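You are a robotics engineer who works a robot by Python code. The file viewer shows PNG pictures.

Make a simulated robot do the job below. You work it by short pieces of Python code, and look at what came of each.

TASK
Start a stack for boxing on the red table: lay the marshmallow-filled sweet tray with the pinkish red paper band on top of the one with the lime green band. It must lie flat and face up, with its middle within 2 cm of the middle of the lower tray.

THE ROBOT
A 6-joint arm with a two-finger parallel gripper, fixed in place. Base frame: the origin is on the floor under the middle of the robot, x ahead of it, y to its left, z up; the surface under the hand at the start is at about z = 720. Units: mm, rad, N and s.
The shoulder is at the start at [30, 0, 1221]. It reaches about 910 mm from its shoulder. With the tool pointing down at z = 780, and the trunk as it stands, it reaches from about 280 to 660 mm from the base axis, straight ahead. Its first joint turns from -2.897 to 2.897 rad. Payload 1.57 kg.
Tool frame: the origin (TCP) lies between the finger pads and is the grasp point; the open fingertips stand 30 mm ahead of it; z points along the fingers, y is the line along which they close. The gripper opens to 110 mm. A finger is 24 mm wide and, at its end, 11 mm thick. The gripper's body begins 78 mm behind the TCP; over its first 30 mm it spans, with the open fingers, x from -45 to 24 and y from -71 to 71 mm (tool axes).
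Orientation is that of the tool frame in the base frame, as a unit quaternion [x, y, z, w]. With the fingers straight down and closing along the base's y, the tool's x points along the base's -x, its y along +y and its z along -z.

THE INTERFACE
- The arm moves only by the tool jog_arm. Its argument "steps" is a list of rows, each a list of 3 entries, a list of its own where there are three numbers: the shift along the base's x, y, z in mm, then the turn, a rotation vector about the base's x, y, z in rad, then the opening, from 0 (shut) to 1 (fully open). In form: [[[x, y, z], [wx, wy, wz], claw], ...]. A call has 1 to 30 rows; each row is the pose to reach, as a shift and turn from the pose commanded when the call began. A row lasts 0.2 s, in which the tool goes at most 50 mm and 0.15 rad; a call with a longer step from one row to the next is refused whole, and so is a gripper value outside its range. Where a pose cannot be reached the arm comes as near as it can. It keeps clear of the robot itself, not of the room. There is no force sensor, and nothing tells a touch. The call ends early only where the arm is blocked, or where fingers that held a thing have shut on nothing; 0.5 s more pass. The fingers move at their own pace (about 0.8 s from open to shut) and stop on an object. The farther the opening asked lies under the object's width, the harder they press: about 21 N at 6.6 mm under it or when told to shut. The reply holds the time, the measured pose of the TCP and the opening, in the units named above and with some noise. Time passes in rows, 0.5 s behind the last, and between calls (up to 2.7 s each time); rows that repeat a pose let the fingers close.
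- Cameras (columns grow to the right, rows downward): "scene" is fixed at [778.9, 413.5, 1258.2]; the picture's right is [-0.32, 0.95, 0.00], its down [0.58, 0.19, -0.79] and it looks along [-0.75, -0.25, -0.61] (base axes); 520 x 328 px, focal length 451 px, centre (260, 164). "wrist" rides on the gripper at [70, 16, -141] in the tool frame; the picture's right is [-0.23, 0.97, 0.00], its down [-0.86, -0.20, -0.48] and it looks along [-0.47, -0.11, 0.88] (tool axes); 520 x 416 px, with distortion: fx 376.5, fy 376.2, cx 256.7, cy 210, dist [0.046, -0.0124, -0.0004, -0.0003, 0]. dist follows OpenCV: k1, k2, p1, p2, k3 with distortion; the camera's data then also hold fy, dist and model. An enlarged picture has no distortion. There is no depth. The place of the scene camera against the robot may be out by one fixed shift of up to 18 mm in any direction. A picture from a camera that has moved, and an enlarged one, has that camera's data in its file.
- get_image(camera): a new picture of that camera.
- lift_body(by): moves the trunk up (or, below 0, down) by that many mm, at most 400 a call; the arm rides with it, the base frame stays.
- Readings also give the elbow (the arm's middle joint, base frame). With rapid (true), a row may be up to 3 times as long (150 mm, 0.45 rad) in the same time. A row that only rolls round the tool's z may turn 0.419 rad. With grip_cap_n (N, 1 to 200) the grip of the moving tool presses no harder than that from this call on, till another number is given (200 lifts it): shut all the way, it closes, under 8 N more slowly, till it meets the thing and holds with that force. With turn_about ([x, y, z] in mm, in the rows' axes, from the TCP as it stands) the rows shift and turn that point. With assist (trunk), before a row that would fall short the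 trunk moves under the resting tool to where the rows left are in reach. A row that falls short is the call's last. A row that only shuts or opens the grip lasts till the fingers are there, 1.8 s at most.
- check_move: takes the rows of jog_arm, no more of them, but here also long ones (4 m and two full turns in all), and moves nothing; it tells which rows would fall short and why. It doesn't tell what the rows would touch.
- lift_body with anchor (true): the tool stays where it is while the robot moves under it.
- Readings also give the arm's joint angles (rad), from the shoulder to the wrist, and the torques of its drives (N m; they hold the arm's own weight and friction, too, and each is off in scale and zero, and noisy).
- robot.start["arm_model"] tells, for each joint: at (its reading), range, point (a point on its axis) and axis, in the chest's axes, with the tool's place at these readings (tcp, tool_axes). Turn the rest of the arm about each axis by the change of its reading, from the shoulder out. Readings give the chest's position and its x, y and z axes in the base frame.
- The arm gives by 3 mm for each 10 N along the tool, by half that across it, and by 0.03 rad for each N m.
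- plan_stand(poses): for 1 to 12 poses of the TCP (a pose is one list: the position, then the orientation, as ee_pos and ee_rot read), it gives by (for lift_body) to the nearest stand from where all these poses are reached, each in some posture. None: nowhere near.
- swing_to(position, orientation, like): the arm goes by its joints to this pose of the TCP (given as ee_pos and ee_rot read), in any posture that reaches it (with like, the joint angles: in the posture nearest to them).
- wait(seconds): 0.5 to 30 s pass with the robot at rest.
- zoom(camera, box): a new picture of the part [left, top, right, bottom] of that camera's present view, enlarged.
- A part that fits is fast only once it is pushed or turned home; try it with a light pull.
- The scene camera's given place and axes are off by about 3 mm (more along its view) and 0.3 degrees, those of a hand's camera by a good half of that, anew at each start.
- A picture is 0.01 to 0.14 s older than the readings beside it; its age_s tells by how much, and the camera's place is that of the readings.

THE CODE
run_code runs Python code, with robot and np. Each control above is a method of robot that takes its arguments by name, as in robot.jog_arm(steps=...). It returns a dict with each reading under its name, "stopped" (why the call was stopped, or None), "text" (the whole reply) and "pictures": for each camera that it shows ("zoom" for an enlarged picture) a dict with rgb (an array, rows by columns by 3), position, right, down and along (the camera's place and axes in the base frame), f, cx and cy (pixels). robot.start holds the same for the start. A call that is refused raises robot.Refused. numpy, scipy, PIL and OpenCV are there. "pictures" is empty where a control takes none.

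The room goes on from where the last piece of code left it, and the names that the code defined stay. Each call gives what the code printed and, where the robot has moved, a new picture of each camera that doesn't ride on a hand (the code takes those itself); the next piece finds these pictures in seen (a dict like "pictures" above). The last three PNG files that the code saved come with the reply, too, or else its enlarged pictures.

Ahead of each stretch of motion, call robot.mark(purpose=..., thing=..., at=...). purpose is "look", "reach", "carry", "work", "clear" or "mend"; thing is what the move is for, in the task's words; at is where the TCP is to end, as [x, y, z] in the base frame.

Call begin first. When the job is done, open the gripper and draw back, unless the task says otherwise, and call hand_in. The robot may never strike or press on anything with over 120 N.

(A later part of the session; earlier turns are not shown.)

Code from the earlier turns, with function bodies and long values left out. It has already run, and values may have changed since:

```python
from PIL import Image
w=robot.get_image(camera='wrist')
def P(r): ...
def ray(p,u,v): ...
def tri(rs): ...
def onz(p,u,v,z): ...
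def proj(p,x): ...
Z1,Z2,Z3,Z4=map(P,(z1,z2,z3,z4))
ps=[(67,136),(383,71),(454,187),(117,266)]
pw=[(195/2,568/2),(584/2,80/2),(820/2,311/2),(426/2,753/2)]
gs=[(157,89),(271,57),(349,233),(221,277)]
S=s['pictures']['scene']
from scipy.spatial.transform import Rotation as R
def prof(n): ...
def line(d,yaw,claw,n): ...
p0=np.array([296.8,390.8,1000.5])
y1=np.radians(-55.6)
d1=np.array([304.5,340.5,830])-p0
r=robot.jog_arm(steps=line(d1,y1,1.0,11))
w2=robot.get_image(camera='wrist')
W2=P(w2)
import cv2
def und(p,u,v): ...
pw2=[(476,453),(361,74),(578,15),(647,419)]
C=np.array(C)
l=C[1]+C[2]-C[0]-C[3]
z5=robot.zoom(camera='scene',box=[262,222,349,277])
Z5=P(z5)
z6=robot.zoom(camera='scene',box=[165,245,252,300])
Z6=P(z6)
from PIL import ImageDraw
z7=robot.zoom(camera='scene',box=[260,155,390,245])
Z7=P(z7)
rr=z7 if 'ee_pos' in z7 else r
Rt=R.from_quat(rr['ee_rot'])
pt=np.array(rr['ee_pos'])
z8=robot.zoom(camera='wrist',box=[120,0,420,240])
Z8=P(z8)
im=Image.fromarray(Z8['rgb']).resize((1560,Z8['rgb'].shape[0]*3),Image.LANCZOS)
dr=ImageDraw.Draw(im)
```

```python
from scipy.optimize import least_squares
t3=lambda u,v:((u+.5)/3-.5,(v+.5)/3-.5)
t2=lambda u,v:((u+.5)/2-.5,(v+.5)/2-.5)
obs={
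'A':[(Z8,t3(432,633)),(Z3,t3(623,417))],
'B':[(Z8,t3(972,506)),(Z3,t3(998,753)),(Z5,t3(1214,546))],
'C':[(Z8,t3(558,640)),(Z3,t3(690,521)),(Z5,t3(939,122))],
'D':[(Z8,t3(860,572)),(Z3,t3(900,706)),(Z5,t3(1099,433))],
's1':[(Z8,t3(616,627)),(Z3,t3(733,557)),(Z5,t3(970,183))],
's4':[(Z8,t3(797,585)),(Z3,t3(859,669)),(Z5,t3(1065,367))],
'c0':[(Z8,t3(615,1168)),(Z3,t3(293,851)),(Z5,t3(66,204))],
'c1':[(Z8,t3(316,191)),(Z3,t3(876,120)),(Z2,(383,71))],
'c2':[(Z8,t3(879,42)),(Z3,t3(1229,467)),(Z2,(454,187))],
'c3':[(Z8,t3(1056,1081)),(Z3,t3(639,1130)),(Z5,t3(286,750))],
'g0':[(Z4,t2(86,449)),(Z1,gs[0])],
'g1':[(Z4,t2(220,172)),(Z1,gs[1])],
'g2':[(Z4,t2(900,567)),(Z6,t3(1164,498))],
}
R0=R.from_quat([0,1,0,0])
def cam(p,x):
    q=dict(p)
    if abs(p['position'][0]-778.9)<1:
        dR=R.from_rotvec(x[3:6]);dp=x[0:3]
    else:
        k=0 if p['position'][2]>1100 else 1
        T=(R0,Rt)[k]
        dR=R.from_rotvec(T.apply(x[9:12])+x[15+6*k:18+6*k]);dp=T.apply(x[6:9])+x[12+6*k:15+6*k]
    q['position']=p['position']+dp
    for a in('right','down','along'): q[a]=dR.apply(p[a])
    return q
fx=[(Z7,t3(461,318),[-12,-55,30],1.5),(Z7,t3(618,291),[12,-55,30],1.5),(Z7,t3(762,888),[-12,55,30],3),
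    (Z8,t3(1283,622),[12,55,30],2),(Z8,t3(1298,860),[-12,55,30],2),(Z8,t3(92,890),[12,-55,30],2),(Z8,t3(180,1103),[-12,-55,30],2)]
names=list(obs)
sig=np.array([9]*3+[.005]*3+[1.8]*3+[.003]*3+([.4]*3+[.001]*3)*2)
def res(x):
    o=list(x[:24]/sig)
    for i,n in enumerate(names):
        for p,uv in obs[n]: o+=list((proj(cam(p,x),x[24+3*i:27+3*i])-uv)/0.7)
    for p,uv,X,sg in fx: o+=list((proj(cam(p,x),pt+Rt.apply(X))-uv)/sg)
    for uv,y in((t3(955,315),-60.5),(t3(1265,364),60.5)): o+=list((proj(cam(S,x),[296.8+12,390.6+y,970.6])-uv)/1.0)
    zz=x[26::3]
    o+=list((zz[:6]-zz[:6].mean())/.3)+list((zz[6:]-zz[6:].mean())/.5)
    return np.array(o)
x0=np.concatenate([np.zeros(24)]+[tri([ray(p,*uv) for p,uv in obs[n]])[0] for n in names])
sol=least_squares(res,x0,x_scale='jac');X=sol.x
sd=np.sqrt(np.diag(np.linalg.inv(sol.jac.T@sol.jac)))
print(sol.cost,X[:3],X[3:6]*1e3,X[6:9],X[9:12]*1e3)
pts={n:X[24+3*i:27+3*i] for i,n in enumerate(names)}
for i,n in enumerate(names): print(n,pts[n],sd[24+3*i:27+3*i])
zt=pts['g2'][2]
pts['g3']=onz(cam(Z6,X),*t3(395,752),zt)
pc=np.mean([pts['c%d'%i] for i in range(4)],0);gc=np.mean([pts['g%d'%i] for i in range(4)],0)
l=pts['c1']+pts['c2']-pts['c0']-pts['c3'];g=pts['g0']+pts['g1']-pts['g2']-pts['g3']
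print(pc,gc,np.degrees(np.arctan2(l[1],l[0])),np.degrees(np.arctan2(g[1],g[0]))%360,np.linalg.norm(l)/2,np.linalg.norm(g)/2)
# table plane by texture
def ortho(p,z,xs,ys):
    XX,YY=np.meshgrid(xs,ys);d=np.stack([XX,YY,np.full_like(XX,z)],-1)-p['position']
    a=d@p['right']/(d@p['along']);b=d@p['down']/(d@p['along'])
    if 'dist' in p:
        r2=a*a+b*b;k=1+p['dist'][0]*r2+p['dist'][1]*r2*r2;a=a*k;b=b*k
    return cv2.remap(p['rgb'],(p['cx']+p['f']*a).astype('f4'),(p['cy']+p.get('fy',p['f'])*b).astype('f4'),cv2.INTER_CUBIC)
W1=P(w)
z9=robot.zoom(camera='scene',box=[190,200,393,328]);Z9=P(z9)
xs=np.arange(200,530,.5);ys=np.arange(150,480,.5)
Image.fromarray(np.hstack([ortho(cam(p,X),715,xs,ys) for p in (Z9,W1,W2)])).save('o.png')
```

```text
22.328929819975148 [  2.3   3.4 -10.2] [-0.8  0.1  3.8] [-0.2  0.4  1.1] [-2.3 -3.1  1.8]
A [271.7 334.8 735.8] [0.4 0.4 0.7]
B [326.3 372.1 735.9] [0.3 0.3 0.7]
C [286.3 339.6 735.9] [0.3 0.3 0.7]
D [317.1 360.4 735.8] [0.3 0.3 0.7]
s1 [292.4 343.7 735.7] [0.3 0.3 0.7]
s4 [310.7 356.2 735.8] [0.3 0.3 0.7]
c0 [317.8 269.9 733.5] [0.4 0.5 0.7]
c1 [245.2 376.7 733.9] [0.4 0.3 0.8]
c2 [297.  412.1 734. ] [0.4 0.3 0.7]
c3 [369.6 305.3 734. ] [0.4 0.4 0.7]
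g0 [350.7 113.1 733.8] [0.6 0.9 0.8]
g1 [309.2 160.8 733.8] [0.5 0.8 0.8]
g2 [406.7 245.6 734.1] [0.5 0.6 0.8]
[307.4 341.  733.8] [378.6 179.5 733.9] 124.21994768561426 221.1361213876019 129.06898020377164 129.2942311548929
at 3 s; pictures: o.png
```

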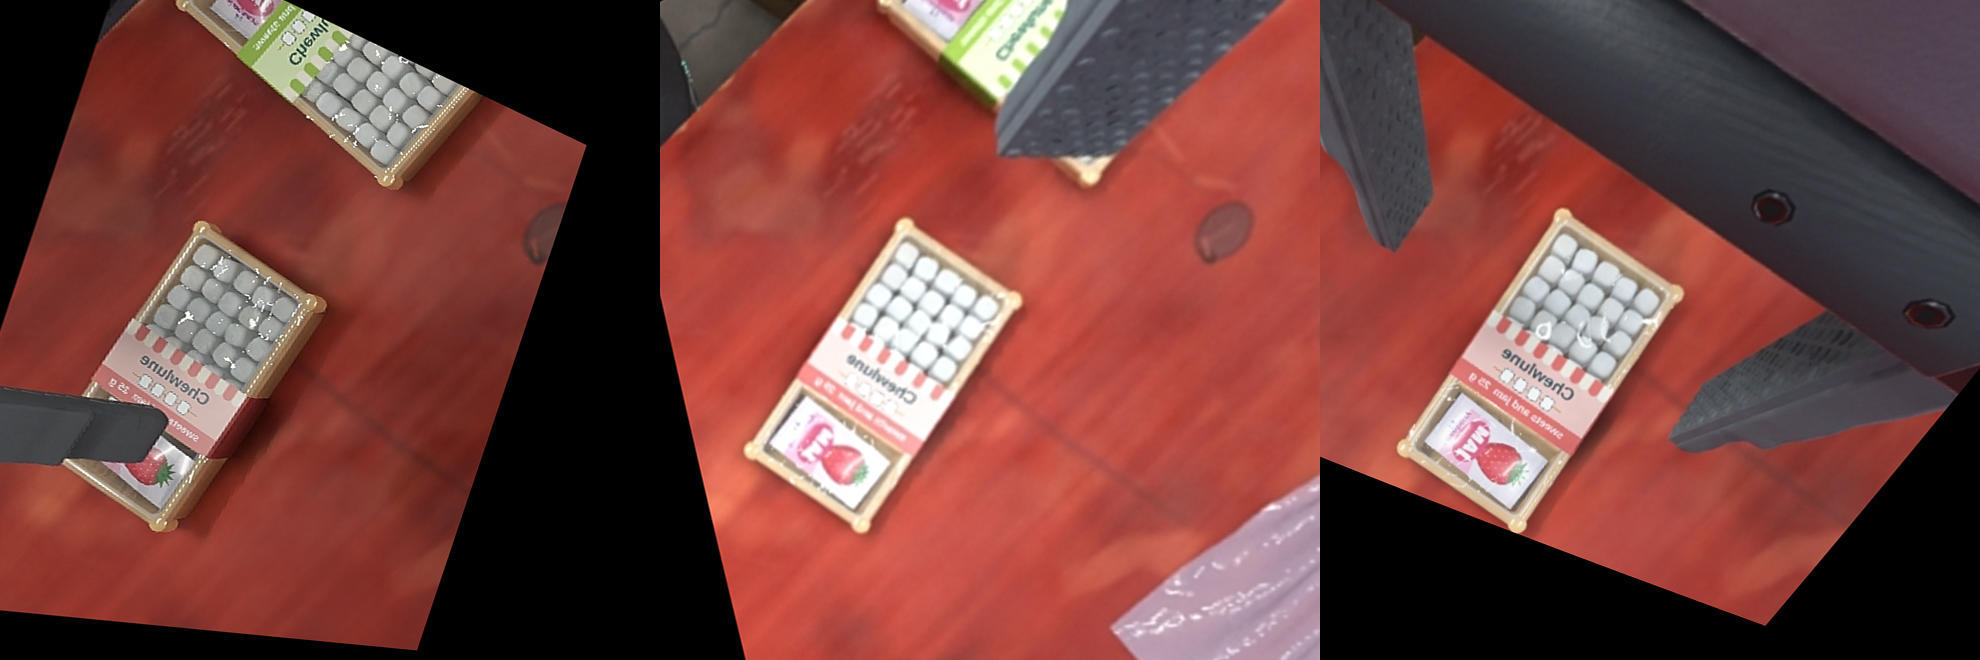

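```python
def hp(a):
    a=a[...,1].astype('f4');return cv2.GaussianBlur(a,(0,0),1.5)-cv2.GaussianBlur(a,(0,0),8)
for (xa,xb,ya,yb),pr in (((280,325,190,245),(Z9,W1)),((280,325,190,245),(Z9,Z4)),((460,498,247,285),(S,W1))):
    xs=np.arange(xa,xb,.5);ys=np.arange(ya,yb,.5)
    sc=[(round(float(np.corrcoef(hp(ortho(cam(pr[0],X),z,xs,ys)).ravel(),hp(ortho(cam(pr[1],X),z,xs,ys)).ravel())[0,1]),3),float(z)) for z in np.arange(705,730,.5)]
    print(sorted(sc)[::-1][:4])
```

```text
[(0.963, 719.5), (0.945, 719.0), (0.905, 720.0), (0.852, 718.5)]
[(0.401, 720.5), (0.398, 720.0), (0.367, 721.0), (0.361, 719.5)]
[(0.212, 720.5), (0.203, 721.0), (0.195, 720.0), (0.17, 721.5)]
at 3 s; pictures: none, as the robot has not moved
```

```python
robot.mark(purpose='reach',thing='sweet tray with the pinkish red paper band',at=[307.4,341,753.5])
d=[3.3,-0.7,-76]
rows=line(d,0,0.82,6)+[[d,[0,0,0],0.82],[d,[0,0,0],0.0]]
r=robot.jog_arm(steps=rows,grip_cap_n=8); print(r['text'])
rg=r
za=robot.zoom(camera='scene',box=[255,195,375,280]);Image.fromarray(P(za)['rgb']).resize((1040,656),Image.LANCZOS).save('za.png')
W3=P(robot.get_image(camera='wrist'));Image.fromarray(W3['rgb']).resize((1040,832),Image.LANCZOS).save('w3.png')
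```

```text
t: 9.1
ee_pos: [310.2, 342.4, 765.8]
ee_rot: [0.467, 0.884, 0.014, 0.006]
opening: 46.0
joint angles: [-0.89, 1.208, 0.0, 1.723, -0.096, 0.213, 1.85]
joint torques: [-1.96, -3.78, -0.14, 3.19, 0.14, 1.36, -0.19]
elbow: [238.3, 257.2, 1308.2]
joints allow a turn about the tool's z of: [1.222, -4.712]
trunk travel left (down, up): [-214.0, 376.0]
chest position: [-0.5, -0.2, 1221.1]
chest axes: [[1.0, 0.0, 0.001], [0.0, 1.0, 0.0012], [-0.001, -0.0012, 1.0]]
at 10 s; pictures: scene, za.png, w3.png
```

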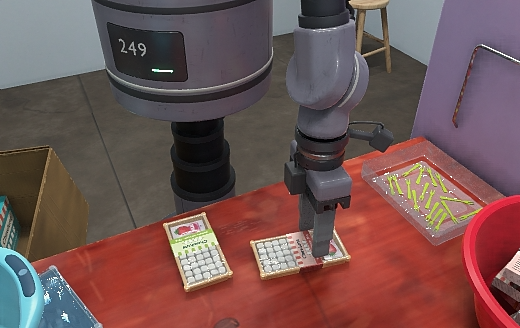

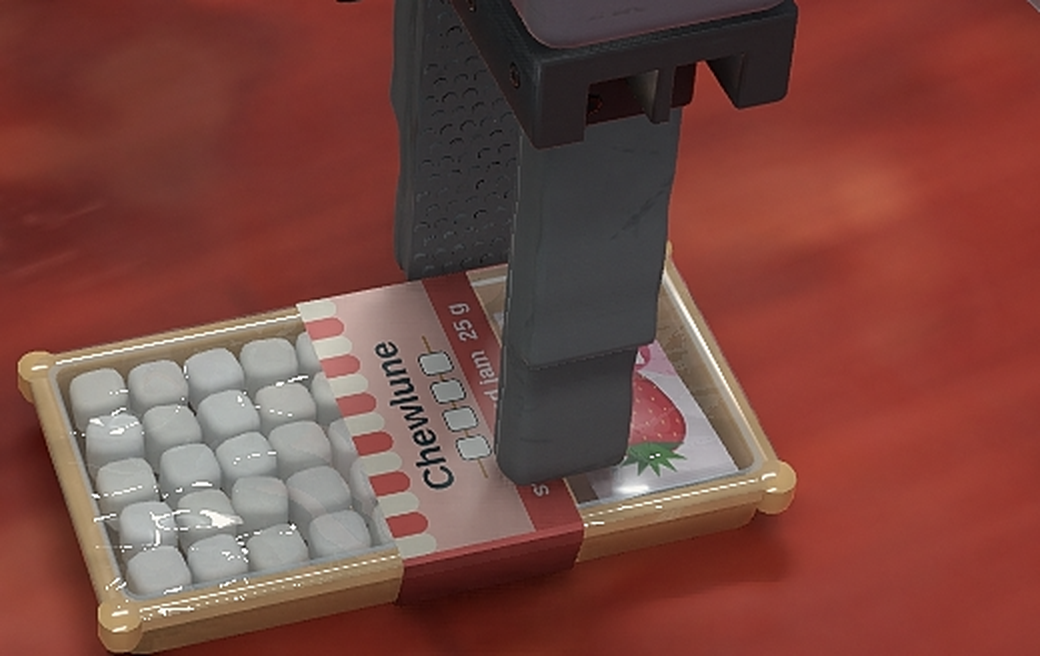

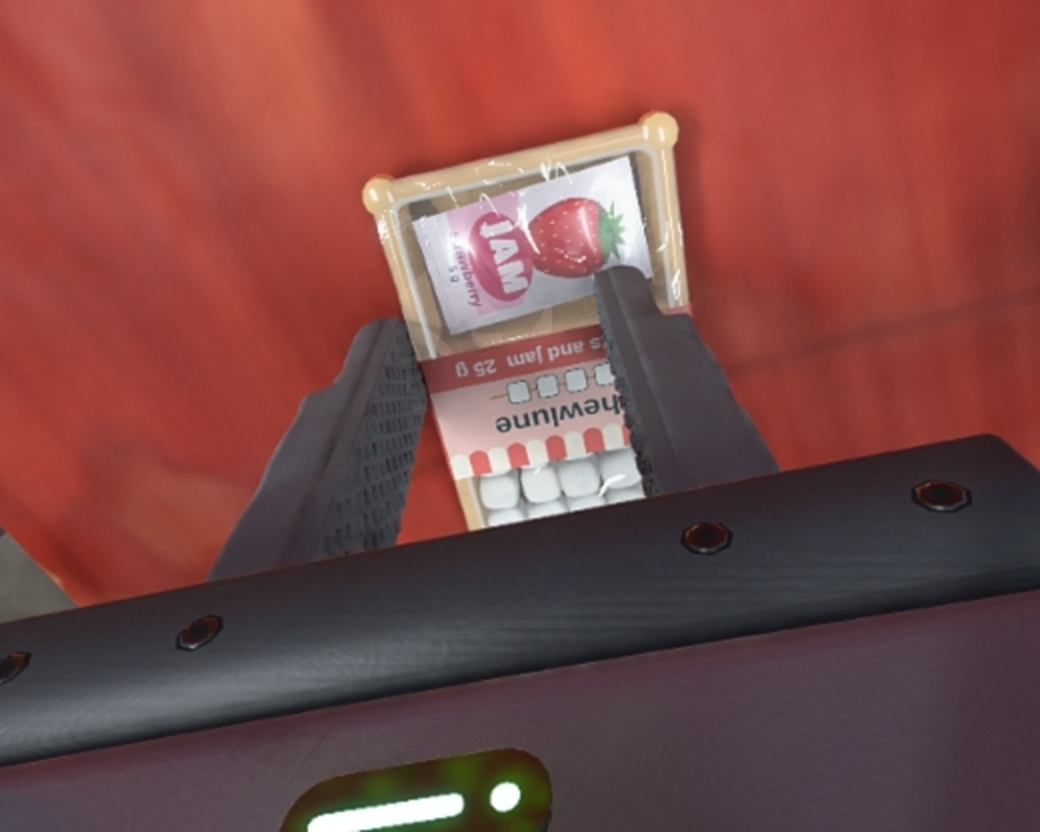

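```python
print(rg['stopped'])
Za=cam(P(za),X)
q0=onz(Za,*t2(38,366),734);q2=onz(Za,*t2(775,479),734);q3=onz(Za,*t2(119,617),734)
print(q0,q2,q3,(q0+q2)/2,np.degrees(np.arctan2(*(q2-q3)[1::-1])))
def wcam(p,rot):
    T=R.from_quat(rot);q=dict(p);dR=R.from_rotvec(T.apply(X[9:12]));q['position']=p['position']+T.apply(X[6:9])
    for a in('right','down','along'): q[a]=dR.apply(p[a])
    return q
Wc=wcam(W3,rg['ee_rot'])
for uv in((379,194),(659,129)): print(onz(Wc,*und(W3,*t2(*uv)),734))
zb=robot.zoom(camera='scene',box=[150,195,250,305]);Image.fromarray(P(zb)['rgb']).save('zb.png')
```

```text
None
[342.1 256.8 734. ] [324.5 399.2 734. ] [395.1 291.1 734. ] [333.3 328.  734. ] 123.1386588067761
[270.4 364.5 734. ]
[322.4 398.7 734. ]
at 12 s; pictures: zb.png
```

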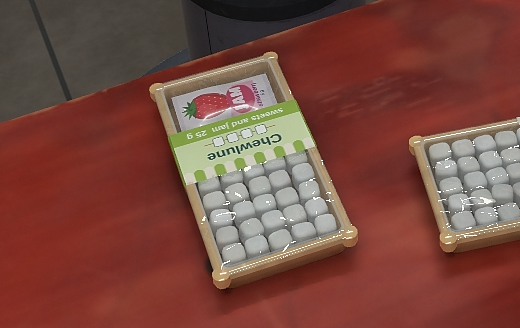

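```python
robot.mark(purpose='mend',thing='sweet tray with the pinkish red paper band',at=[332.5,328,790])
dy=np.radians(-1.0)
rows=[[[0,0,10],[0,0,0],.42],[[0,0,21],[0,0,0],.42],[[5,-2.5,30],[0,0,.2*dy],1],[[14,-7,35],[0,0,.55*dy],1],[[22,-11,36],[0,0,.9*dy],1],[[25,-12.6,36],[0,0,dy],1]]
r=robot.jog_arm(steps=rows); print(r['text'])
za=robot.zoom(camera='scene',box=[240,205,370,290]);Image.fromarray(P(za)['rgb']).resize((1040,656),Image.LANCZOS).save('za.png')
w4=robot.get_image(camera='wrist');W4=P(w4);Image.fromarray(W4['rgb']).resize((1040,832),Image.LANCZOS).save('w4.png')
```

```text
t: 13.8
ee_pos: [332.7, 327.3, 789.9]
ee_rot: [0.474, 0.88, 0.002, -0.001]
opening: 110.0
joint angles: [-0.822, 1.143, 0.0, 1.733, -0.065, 0.302, 1.723]
joint torques: [-1.5, -19.48, 0.04, -1.27, -0.02, -0.2, -0.11]
elbow: [251.9, 244.7, 1331.5]
joints allow a turn about the tool's z of: [1.222, -4.712]
trunk travel left (down, up): [-214.0, 376.0]
chest position: [-0.2, -0.8, 1221.3]
chest axes: [[1.0, 0.0, -0.0001], [0.0, 1.0, 0.0001], [0.0001, -0.0001, 1.0]]
at 14 s; pictures: scene, za.png, w4.png
```

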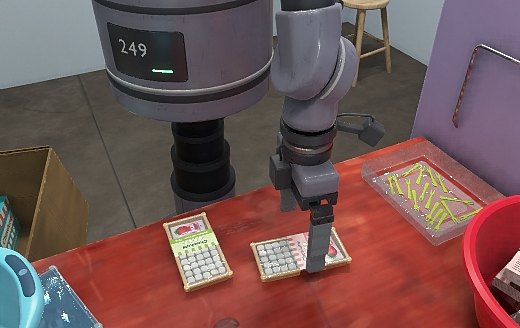

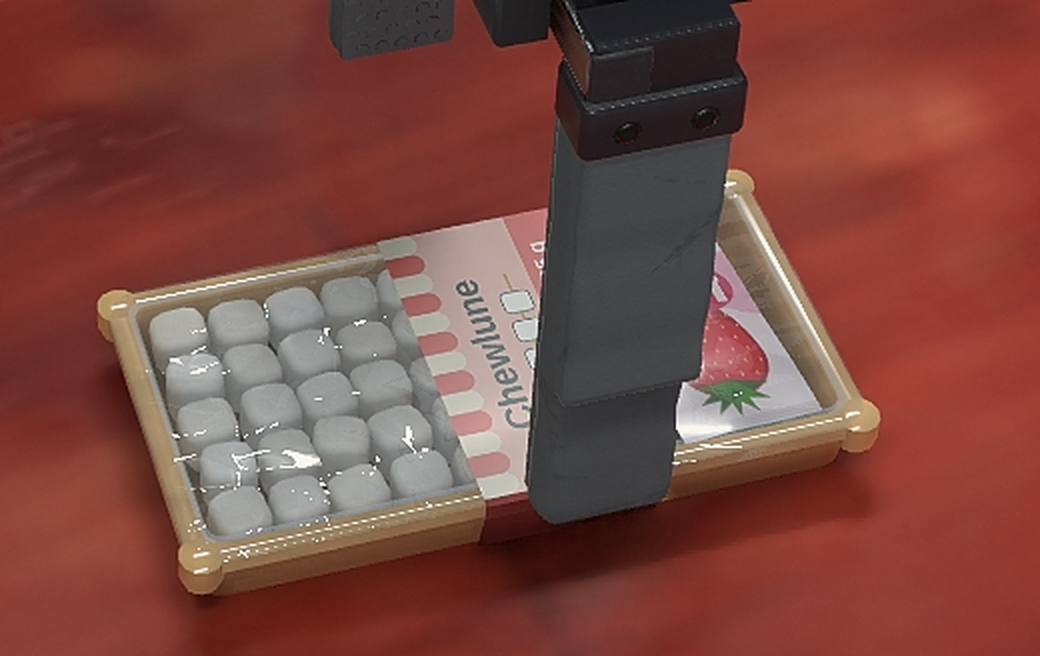

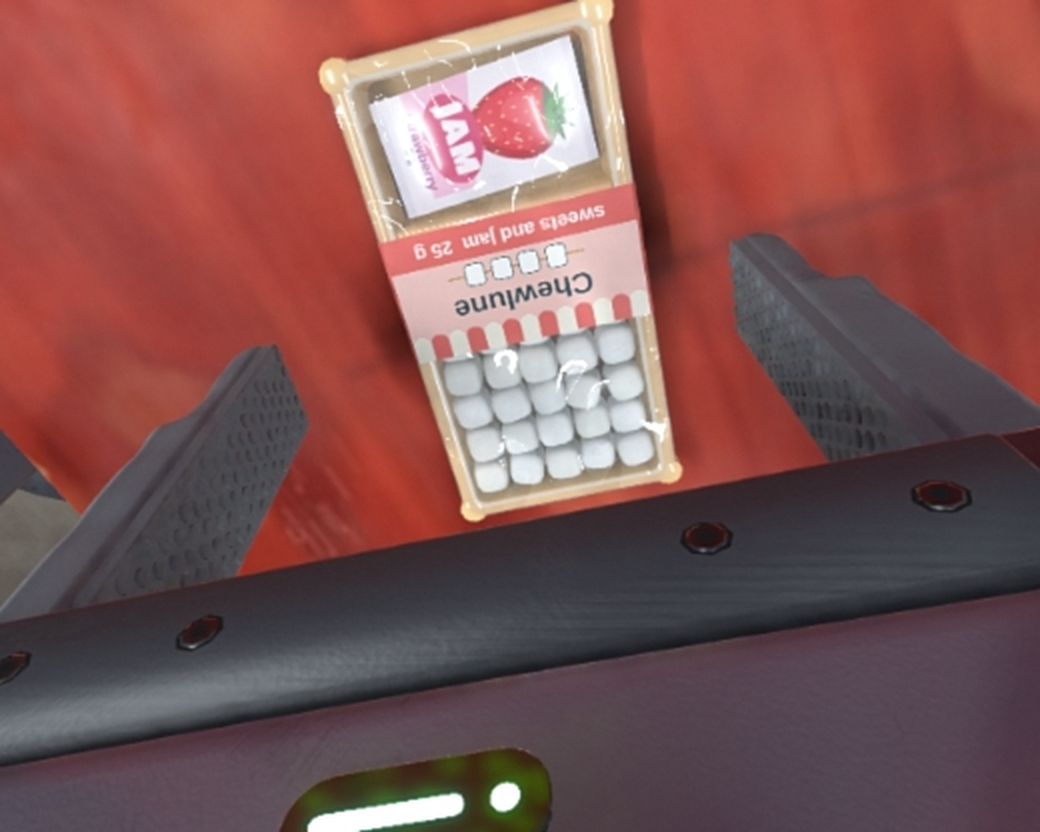

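```python
Wc=wcam(W4,w4.get('ee_rot',r['ee_rot']))
C=np.array([onz(Wc,*und(W4,*t2(*uv)),734) for uv in((473,510),(335,75),(596,8),(671,470))]);print(C,C.mean(0))
l=C[1]+C[2]-C[0]-C[3];print(np.degrees(np.arctan2(l[1],l[0])))
W5=P(robot.get_image(camera='wrist'))
m=cv2.matchTemplate(W5['rgb'],W4['rgb'][95:180,200:320],cv2.TM_CCOEFF_NORMED);_,mx,_,loc=cv2.minMaxLoc(m);print(mx,loc)
d=[C.mean(0)[0]-332.7,C.mean(0)[1]-327.4,-36.4];print(d)
if abs(loc[0]-200)<3 and abs(loc[1]-95)<3 and np.hypot(*d[:2])<5:
    robot.mark(purpose='reach',thing='sweet tray with the pinkish red paper band',at=[float(C.mean(0)[0]),float(C.mean(0)[1]),753.5])
    r=robot.jog_arm(steps=line(d,0,1.0,5));print(r['ee_pos'],r['joint torques'])
    if r['ee_pos'][2]<755.5 and r['joint torques'][1]<-17:
        r=robot.jog_arm(steps=[[[0,0,0],[0,0,0],0]],grip_cap_n=8);print(r['text'])
za=robot.zoom(camera='scene',box=[240,205,370,290]);Image.fromarray(P(za)['rgb']).resize((1040,656),Image.LANCZOS).save('za.png')
w6=robot.get_image(camera='wrist');W6=P(w6);Image.fromarray(W6['rgb']).resize((1040,832),Image.LANCZOS).save('w6.png')
```

```text
[[346.7 259.9 734. ]
 [275.9 367.7 734. ]
 [328.3 401.7 734. ]
 [399.4 295.2 734. ]] [337.6 331.2 734. ]
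123.51713162823614
0.9996176958084106 (200, 95)
[np.float64(4.899436651632641), np.float64(3.7587938773032192), -36.4]
at 14 s; pictures: za.png, w6.png
```

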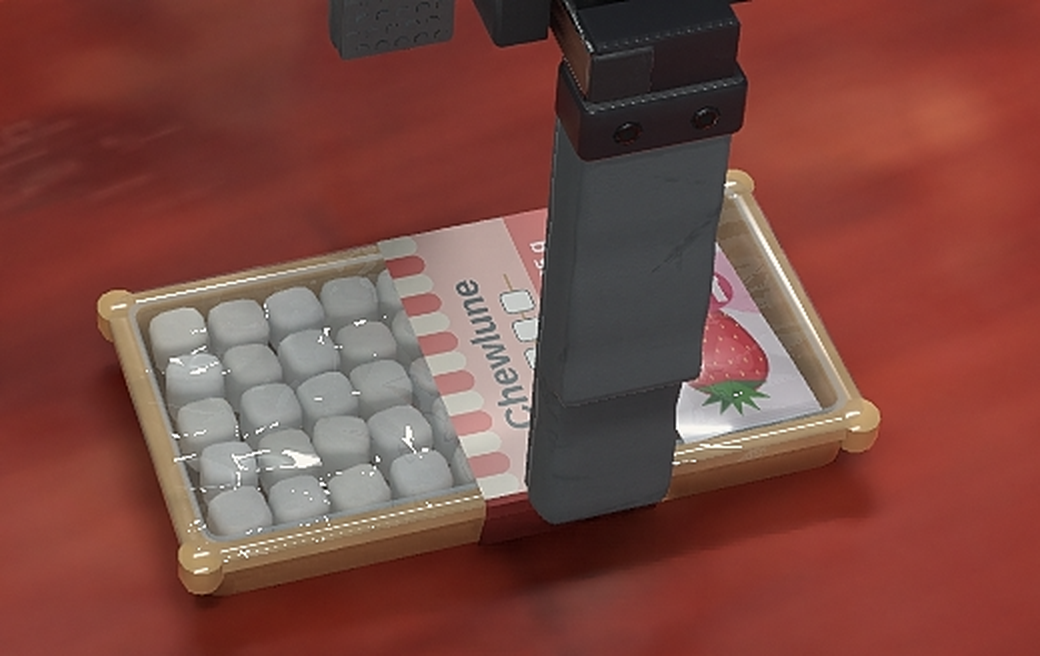

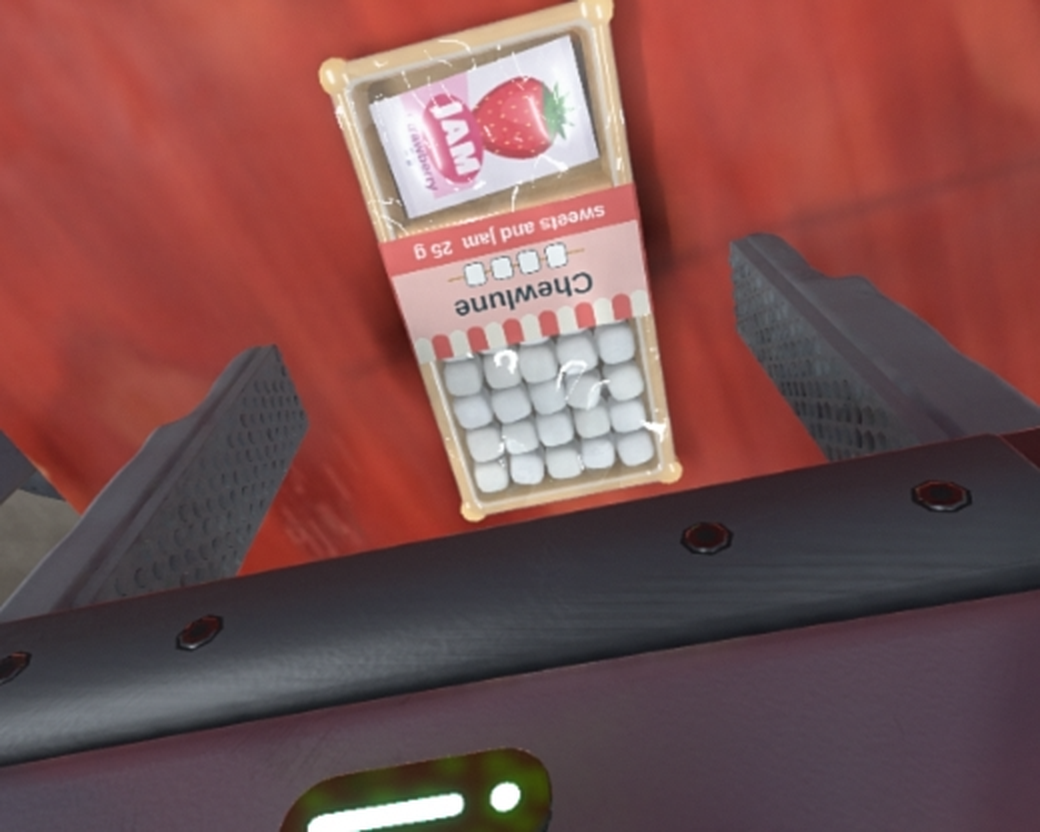

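```python
robot.mark(purpose='reach',thing='sweet tray with the pinkish red paper band',at=[337.6,331.2,753.5])
d=[4.9,3.8,-36.4]
r=robot.jog_arm(steps=line(d,0,1.0,5));print(r['ee_pos'],r['joint torques'])
if r['ee_pos'][2]<755.5 and r['joint torques'][1]<-17:
    r=robot.jog_arm(steps=[[[0,0,0],[0,0,0],0]],grip_cap_n=8);print(r['text'])
za=robot.zoom(camera='scene',box=[240,205,370,290]);Image.fromarray(P(za)['rgb']).resize((1040,656),Image.LANCZOS).save('za.png')
w6=robot.get_image(camera='wrist');W6=P(w6);Image.fromarray(W6['rgb']).resize((1040,832),Image.LANCZOS).save('w6.png')
```

```text
[338.7, 331.4, 754.3] [-0.68, -19.86, -0.09, -1.44, 0.02, -0.21, -0.15]
t: 17.8
ee_pos: [338.8, 331.3, 754.5]
ee_rot: [0.474, 0.88, 0.002, -0.002]
opening: 68.4
joint angles: [-0.82, 1.25, 0.0, 1.641, -0.065, 0.288, 1.728]
joint torques: [-1.09, -20.41, 0.1, -1.42, 0.04, -0.12, -0.16]
elbow: [259.3, 246.4, 1293.7]
joints allow a turn about the tool's z of: [1.222, -4.712]
trunk travel left (down, up): [-214.0, 376.0]
chest position: [-0.3, -0.7, 1221.3]
chest axes: [[1.0, 0.0, 0.0], [0.0, 1.0, 0.0], [0.0, 0.0, 1.0]]
at 18 s; pictures: scene, za.png, w6.png
```

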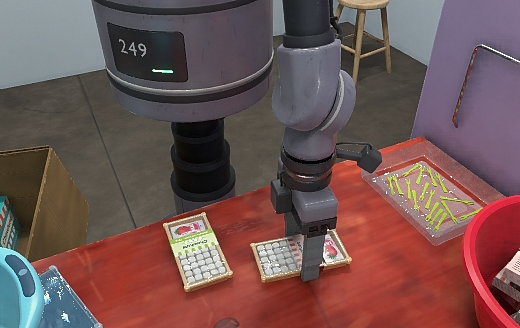

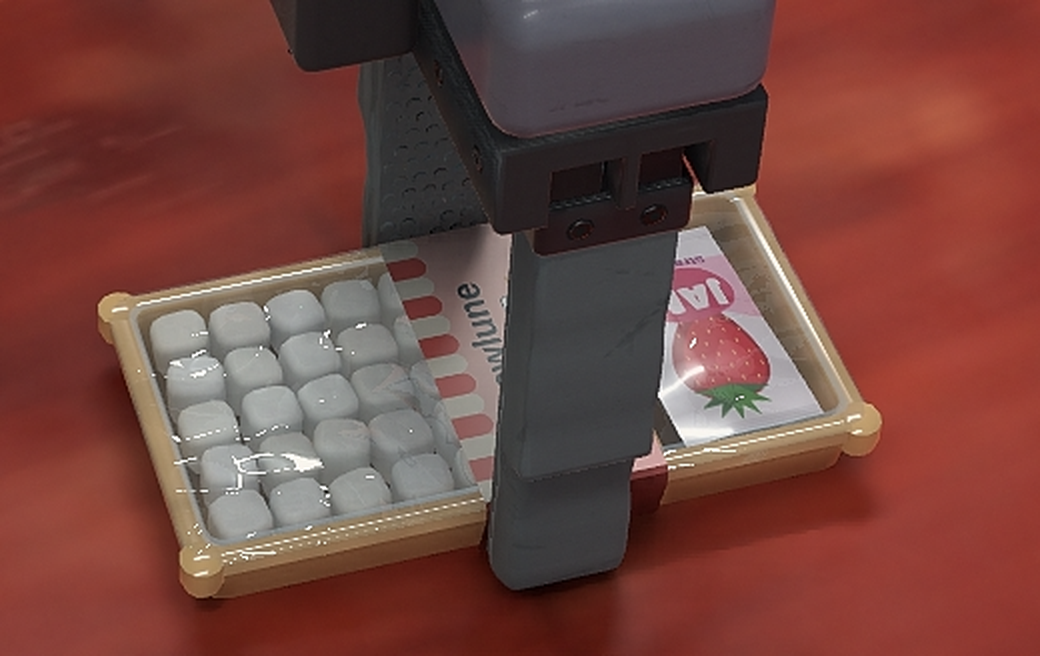

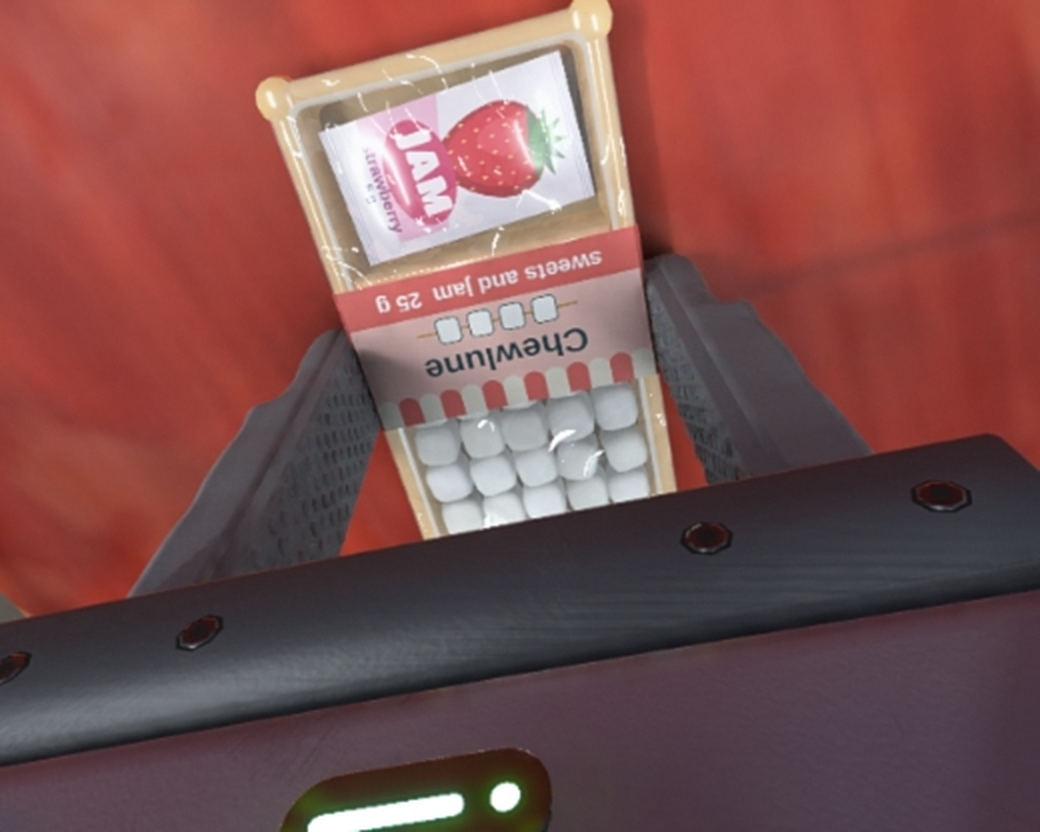

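```python
robot.mark(purpose='carry',thing='sweet tray with the pinkish red paper band',at=[378.6,179.5,771])
D=np.array([39.8,-151.8]);YW=np.radians(221.14-123.45)
v=np.array([0,0.05,.3,.65,.95,1,1,1,1,1,1,1,1,.95,.7,.4,.12]);a=np.cumsum(v)/v.sum()
zs=[6,20,36,49,57,62,64,65,65,64,62,60,57,54,50,47,45]
rows=[[[float(D[0]*k),float(D[1]*k),z],[0,0,float(YW*k)],0] for k,z in zip(a,zs)]
print(np.diff(a).max()*YW)
r=robot.jog_arm(steps=rows);print(r['text'])
za=robot.zoom(camera='scene',box=[120,180,290,300]);Image.fromarray(P(za)['rgb']).resize((1560,984),Image.LANCZOS).save('za.png')
w7=robot.get_image(camera='wrist');W7=P(w7);Image.fromarray(W7['rgb']).resize((1040,832),Image.LANCZOS).save('w7.png')
```

```text
0.14067756982452645
t: 21.5
ee_pos: [378.2, 180.2, 798.3]
ee_rot: [-0.352, 0.936, -0.001, 0.0]
opening: 68.3
joint angles: [-0.478, 1.075, 0.0, 1.95, -0.049, 0.136, -0.258]
joint torques: [-1.34, -18.7, -0.04, -0.4, 0.1, -0.23, -0.1]
elbow: [314.4, 147.9, 1351.9]
joints allow a turn about the tool's z of: [3.316, -2.793]
trunk travel left (down, up): [-214.0, 376.0]
chest position: [-0.2, -0.8, 1221.3]
chest axes: [[1.0, 0.0, -0.0001], [0.0, 1.0, 0.0001], [0.0001, -0.0001, 1.0]]
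at 22 s; pictures: scene, za.png, w7.png
```

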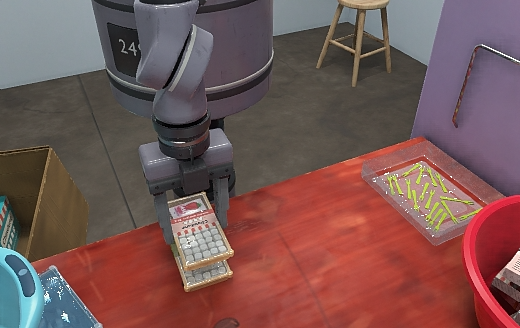

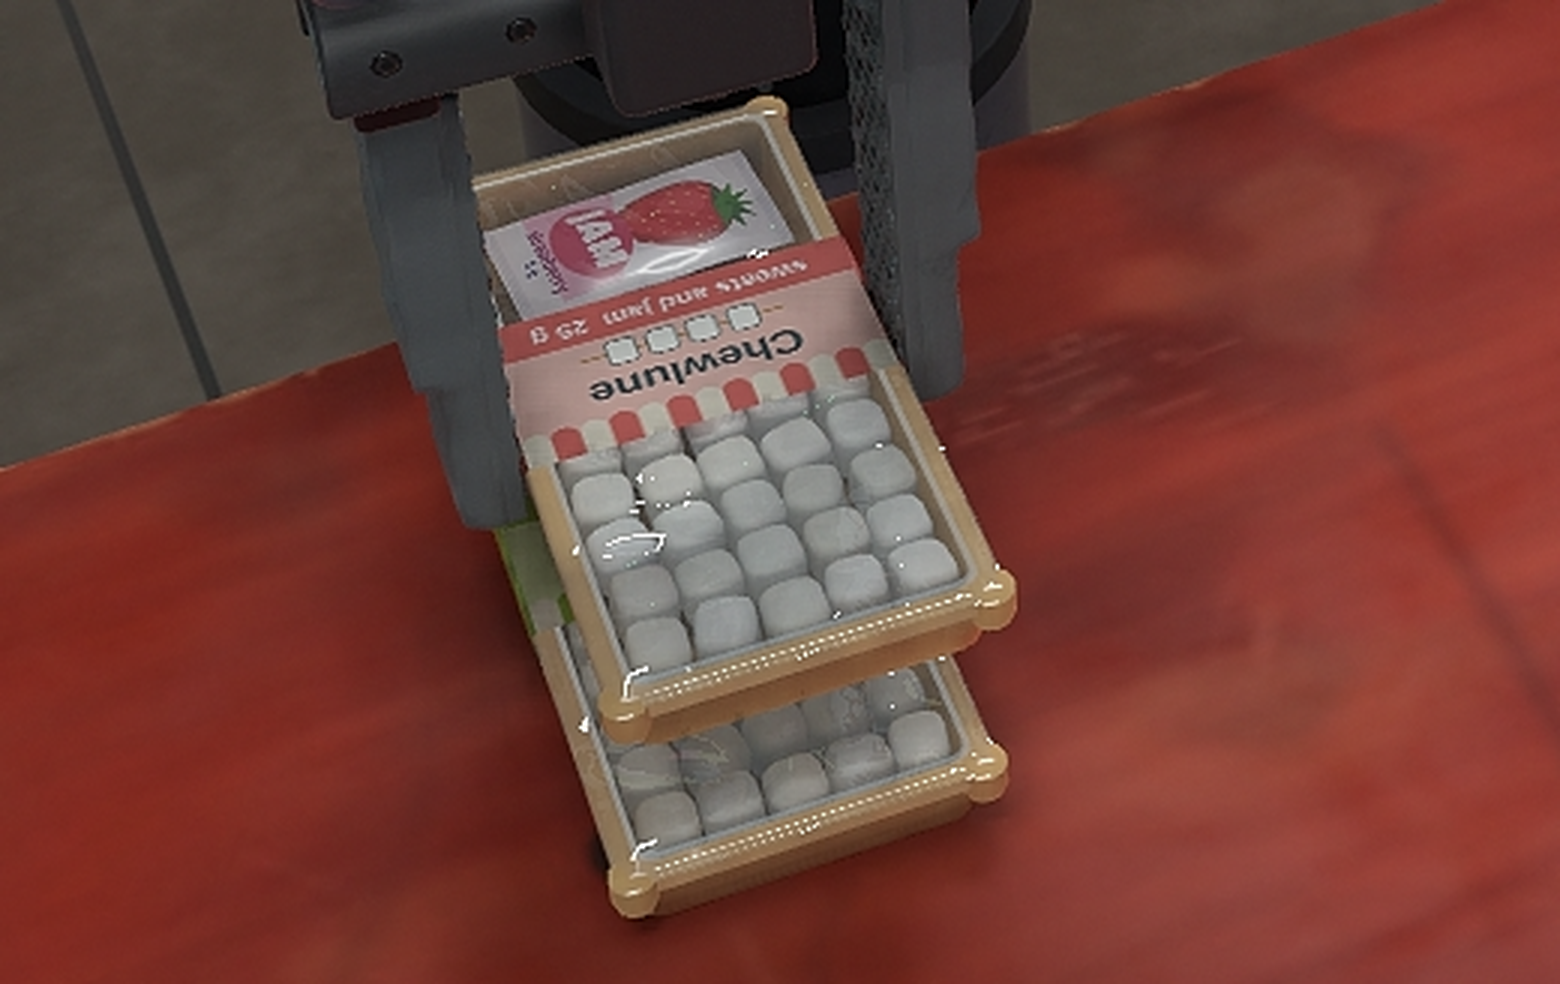

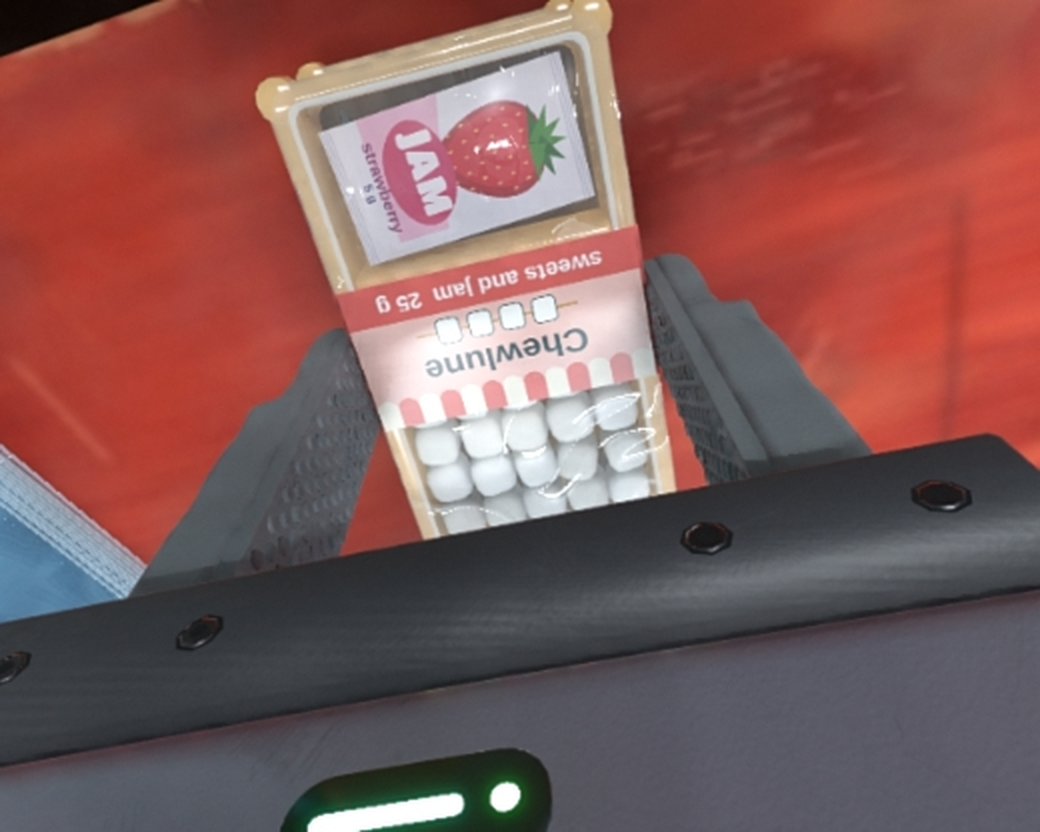

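```python
Za=cam(P(za),X);h=798.3-754.4
for a_,b_ in(((626,706),(633,883)),((993,590),(985,765))):
    print(onz(Za,*t3(*a_),734+h),onz(Za,*t3(*b_),734))
Wc=wcam(W7,w7.get('ee_rot',r['ee_rot']))
for a_,b_ in(((276,98),(311,77)),((591,17),(561,13))):
    print(onz(Wc,*und(W7,*t2(*a_)),734+h),onz(Wc,*und(W7,*t2(*b_)),734))
```

```text
[446.5 201.3 777.9] [448.8 198.8 734. ]
[405.1 248.3 777.9] [407.1 245.7 734. ]
[350.9 114.8 777.9] [352.1 111.6 734. ]
[310.3 161.9 777.9] [311.5 159.  734. ]
at 22 s; pictures: none, as the robot has not moved
```

```python
robot.mark(purpose='carry',thing='sweet tray with the pinkish red paper band',at=[379.9,177.4,770.5])
r=robot.jog_arm(steps=line([1.7,-2.8,-28.0],0,0,6));print(r['text'])
za=robot.zoom(camera='scene',box=[120,180,290,300]);Image.fromarray(P(za)['rgb']).resize((1560,984),Image.LANCZOS).save('za.png')
w7=robot.get_image(camera='wrist');W7=P(w7);Image.fromarray(W7['rgb']).resize((1040,832),Image.LANCZOS).save('w7.png')
```

```text
t: 23.0
ee_pos: [379.1, 177.1, 770.3]
ee_rot: [-0.35, 0.937, -0.002, -0.001]
opening: 68.3
joint angles: [-0.471, 1.155, 0.0, 1.902, -0.047, 0.101, -0.25]
joint torques: [-1.03, -19.29, -0.07, -0.2, 0.05, -0.21, -0.08]
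elbow: [323.7, 151.5, 1325.6]
joints allow a turn about the tool's z of: [3.316, -2.793]
trunk travel left (down, up): [-214.0, 376.0]
chest position: [-0.2, -0.6, 1221.3]
chest axes: [[1.0, 0.0, -0.0001], [0.0, 1.0, -0.0001], [0.0001, 0.0001, 1.0]]
at 23 s; pictures: scene, za.png, w7.png
```

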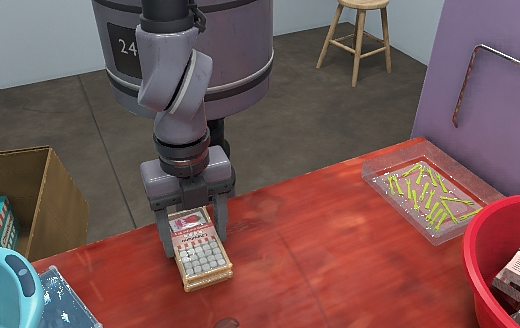

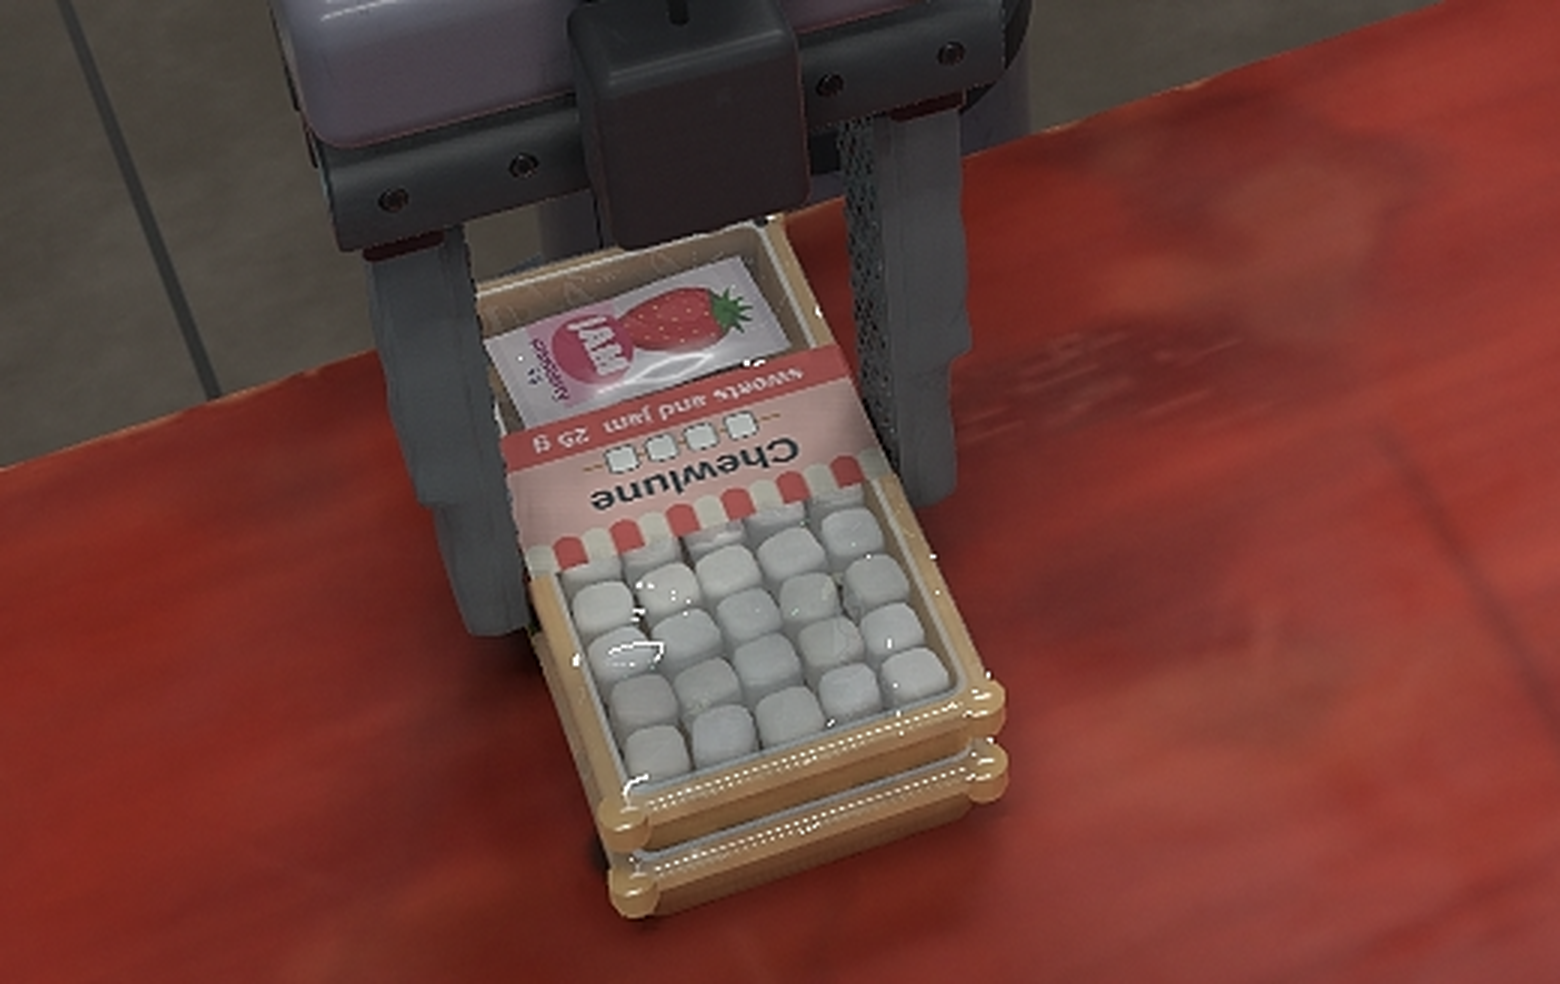

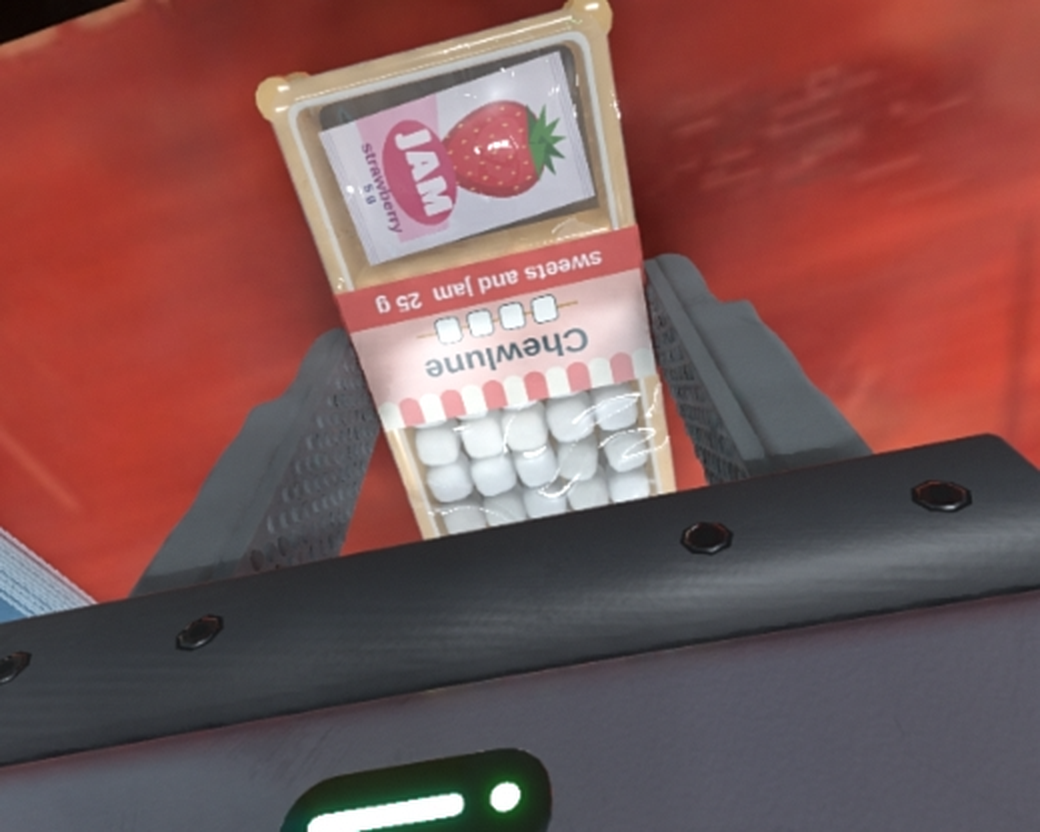

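```python
robot.mark(purpose='clear',thing='sweet tray with the pinkish red paper band',at=[379.5,177.3,890])
r=robot.jog_arm(steps=[[[0,0,0],[0,0,0],1.0]]+line([0,0,120],0,1.0,7));print(r['text'])
za=robot.zoom(camera='scene',box=[120,180,290,300]);Image.fromarray(P(za)['rgb']).resize((1560,984),Image.LANCZOS).save('za.png')
w8=robot.get_image(camera='wrist');W8=P(w8);Image.fromarray(W8['rgb']).resize((1040,832),Image.LANCZOS).save('w8.png')
```

```text
t: 25.4
ee_pos: [379.7, 176.2, 891.3]
ee_rot: [-0.35, 0.937, -0.001, 0.0]
opening: 109.3
joint angles: [-0.469, 0.812, 0.0, 2.068, -0.084, 0.302, -0.318]
joint torques: [-1.31, -16.66, -0.14, -1.43, -0.03, -0.11, -0.16]
elbow: [274.4, 126.0, 1430.7]
joints allow a turn about the tool's z of: [3.316, -2.618]
trunk travel left (down, up): [-214.0, 376.0]
chest position: [-0.4, -0.8, 1221.3]
chest axes: [[1.0, 0.0, 0.0001], [0.0, 1.0, 0.0], [-0.0001, 0.0, 1.0]]
at 25 s; pictures: scene, za.png, w8.png
```

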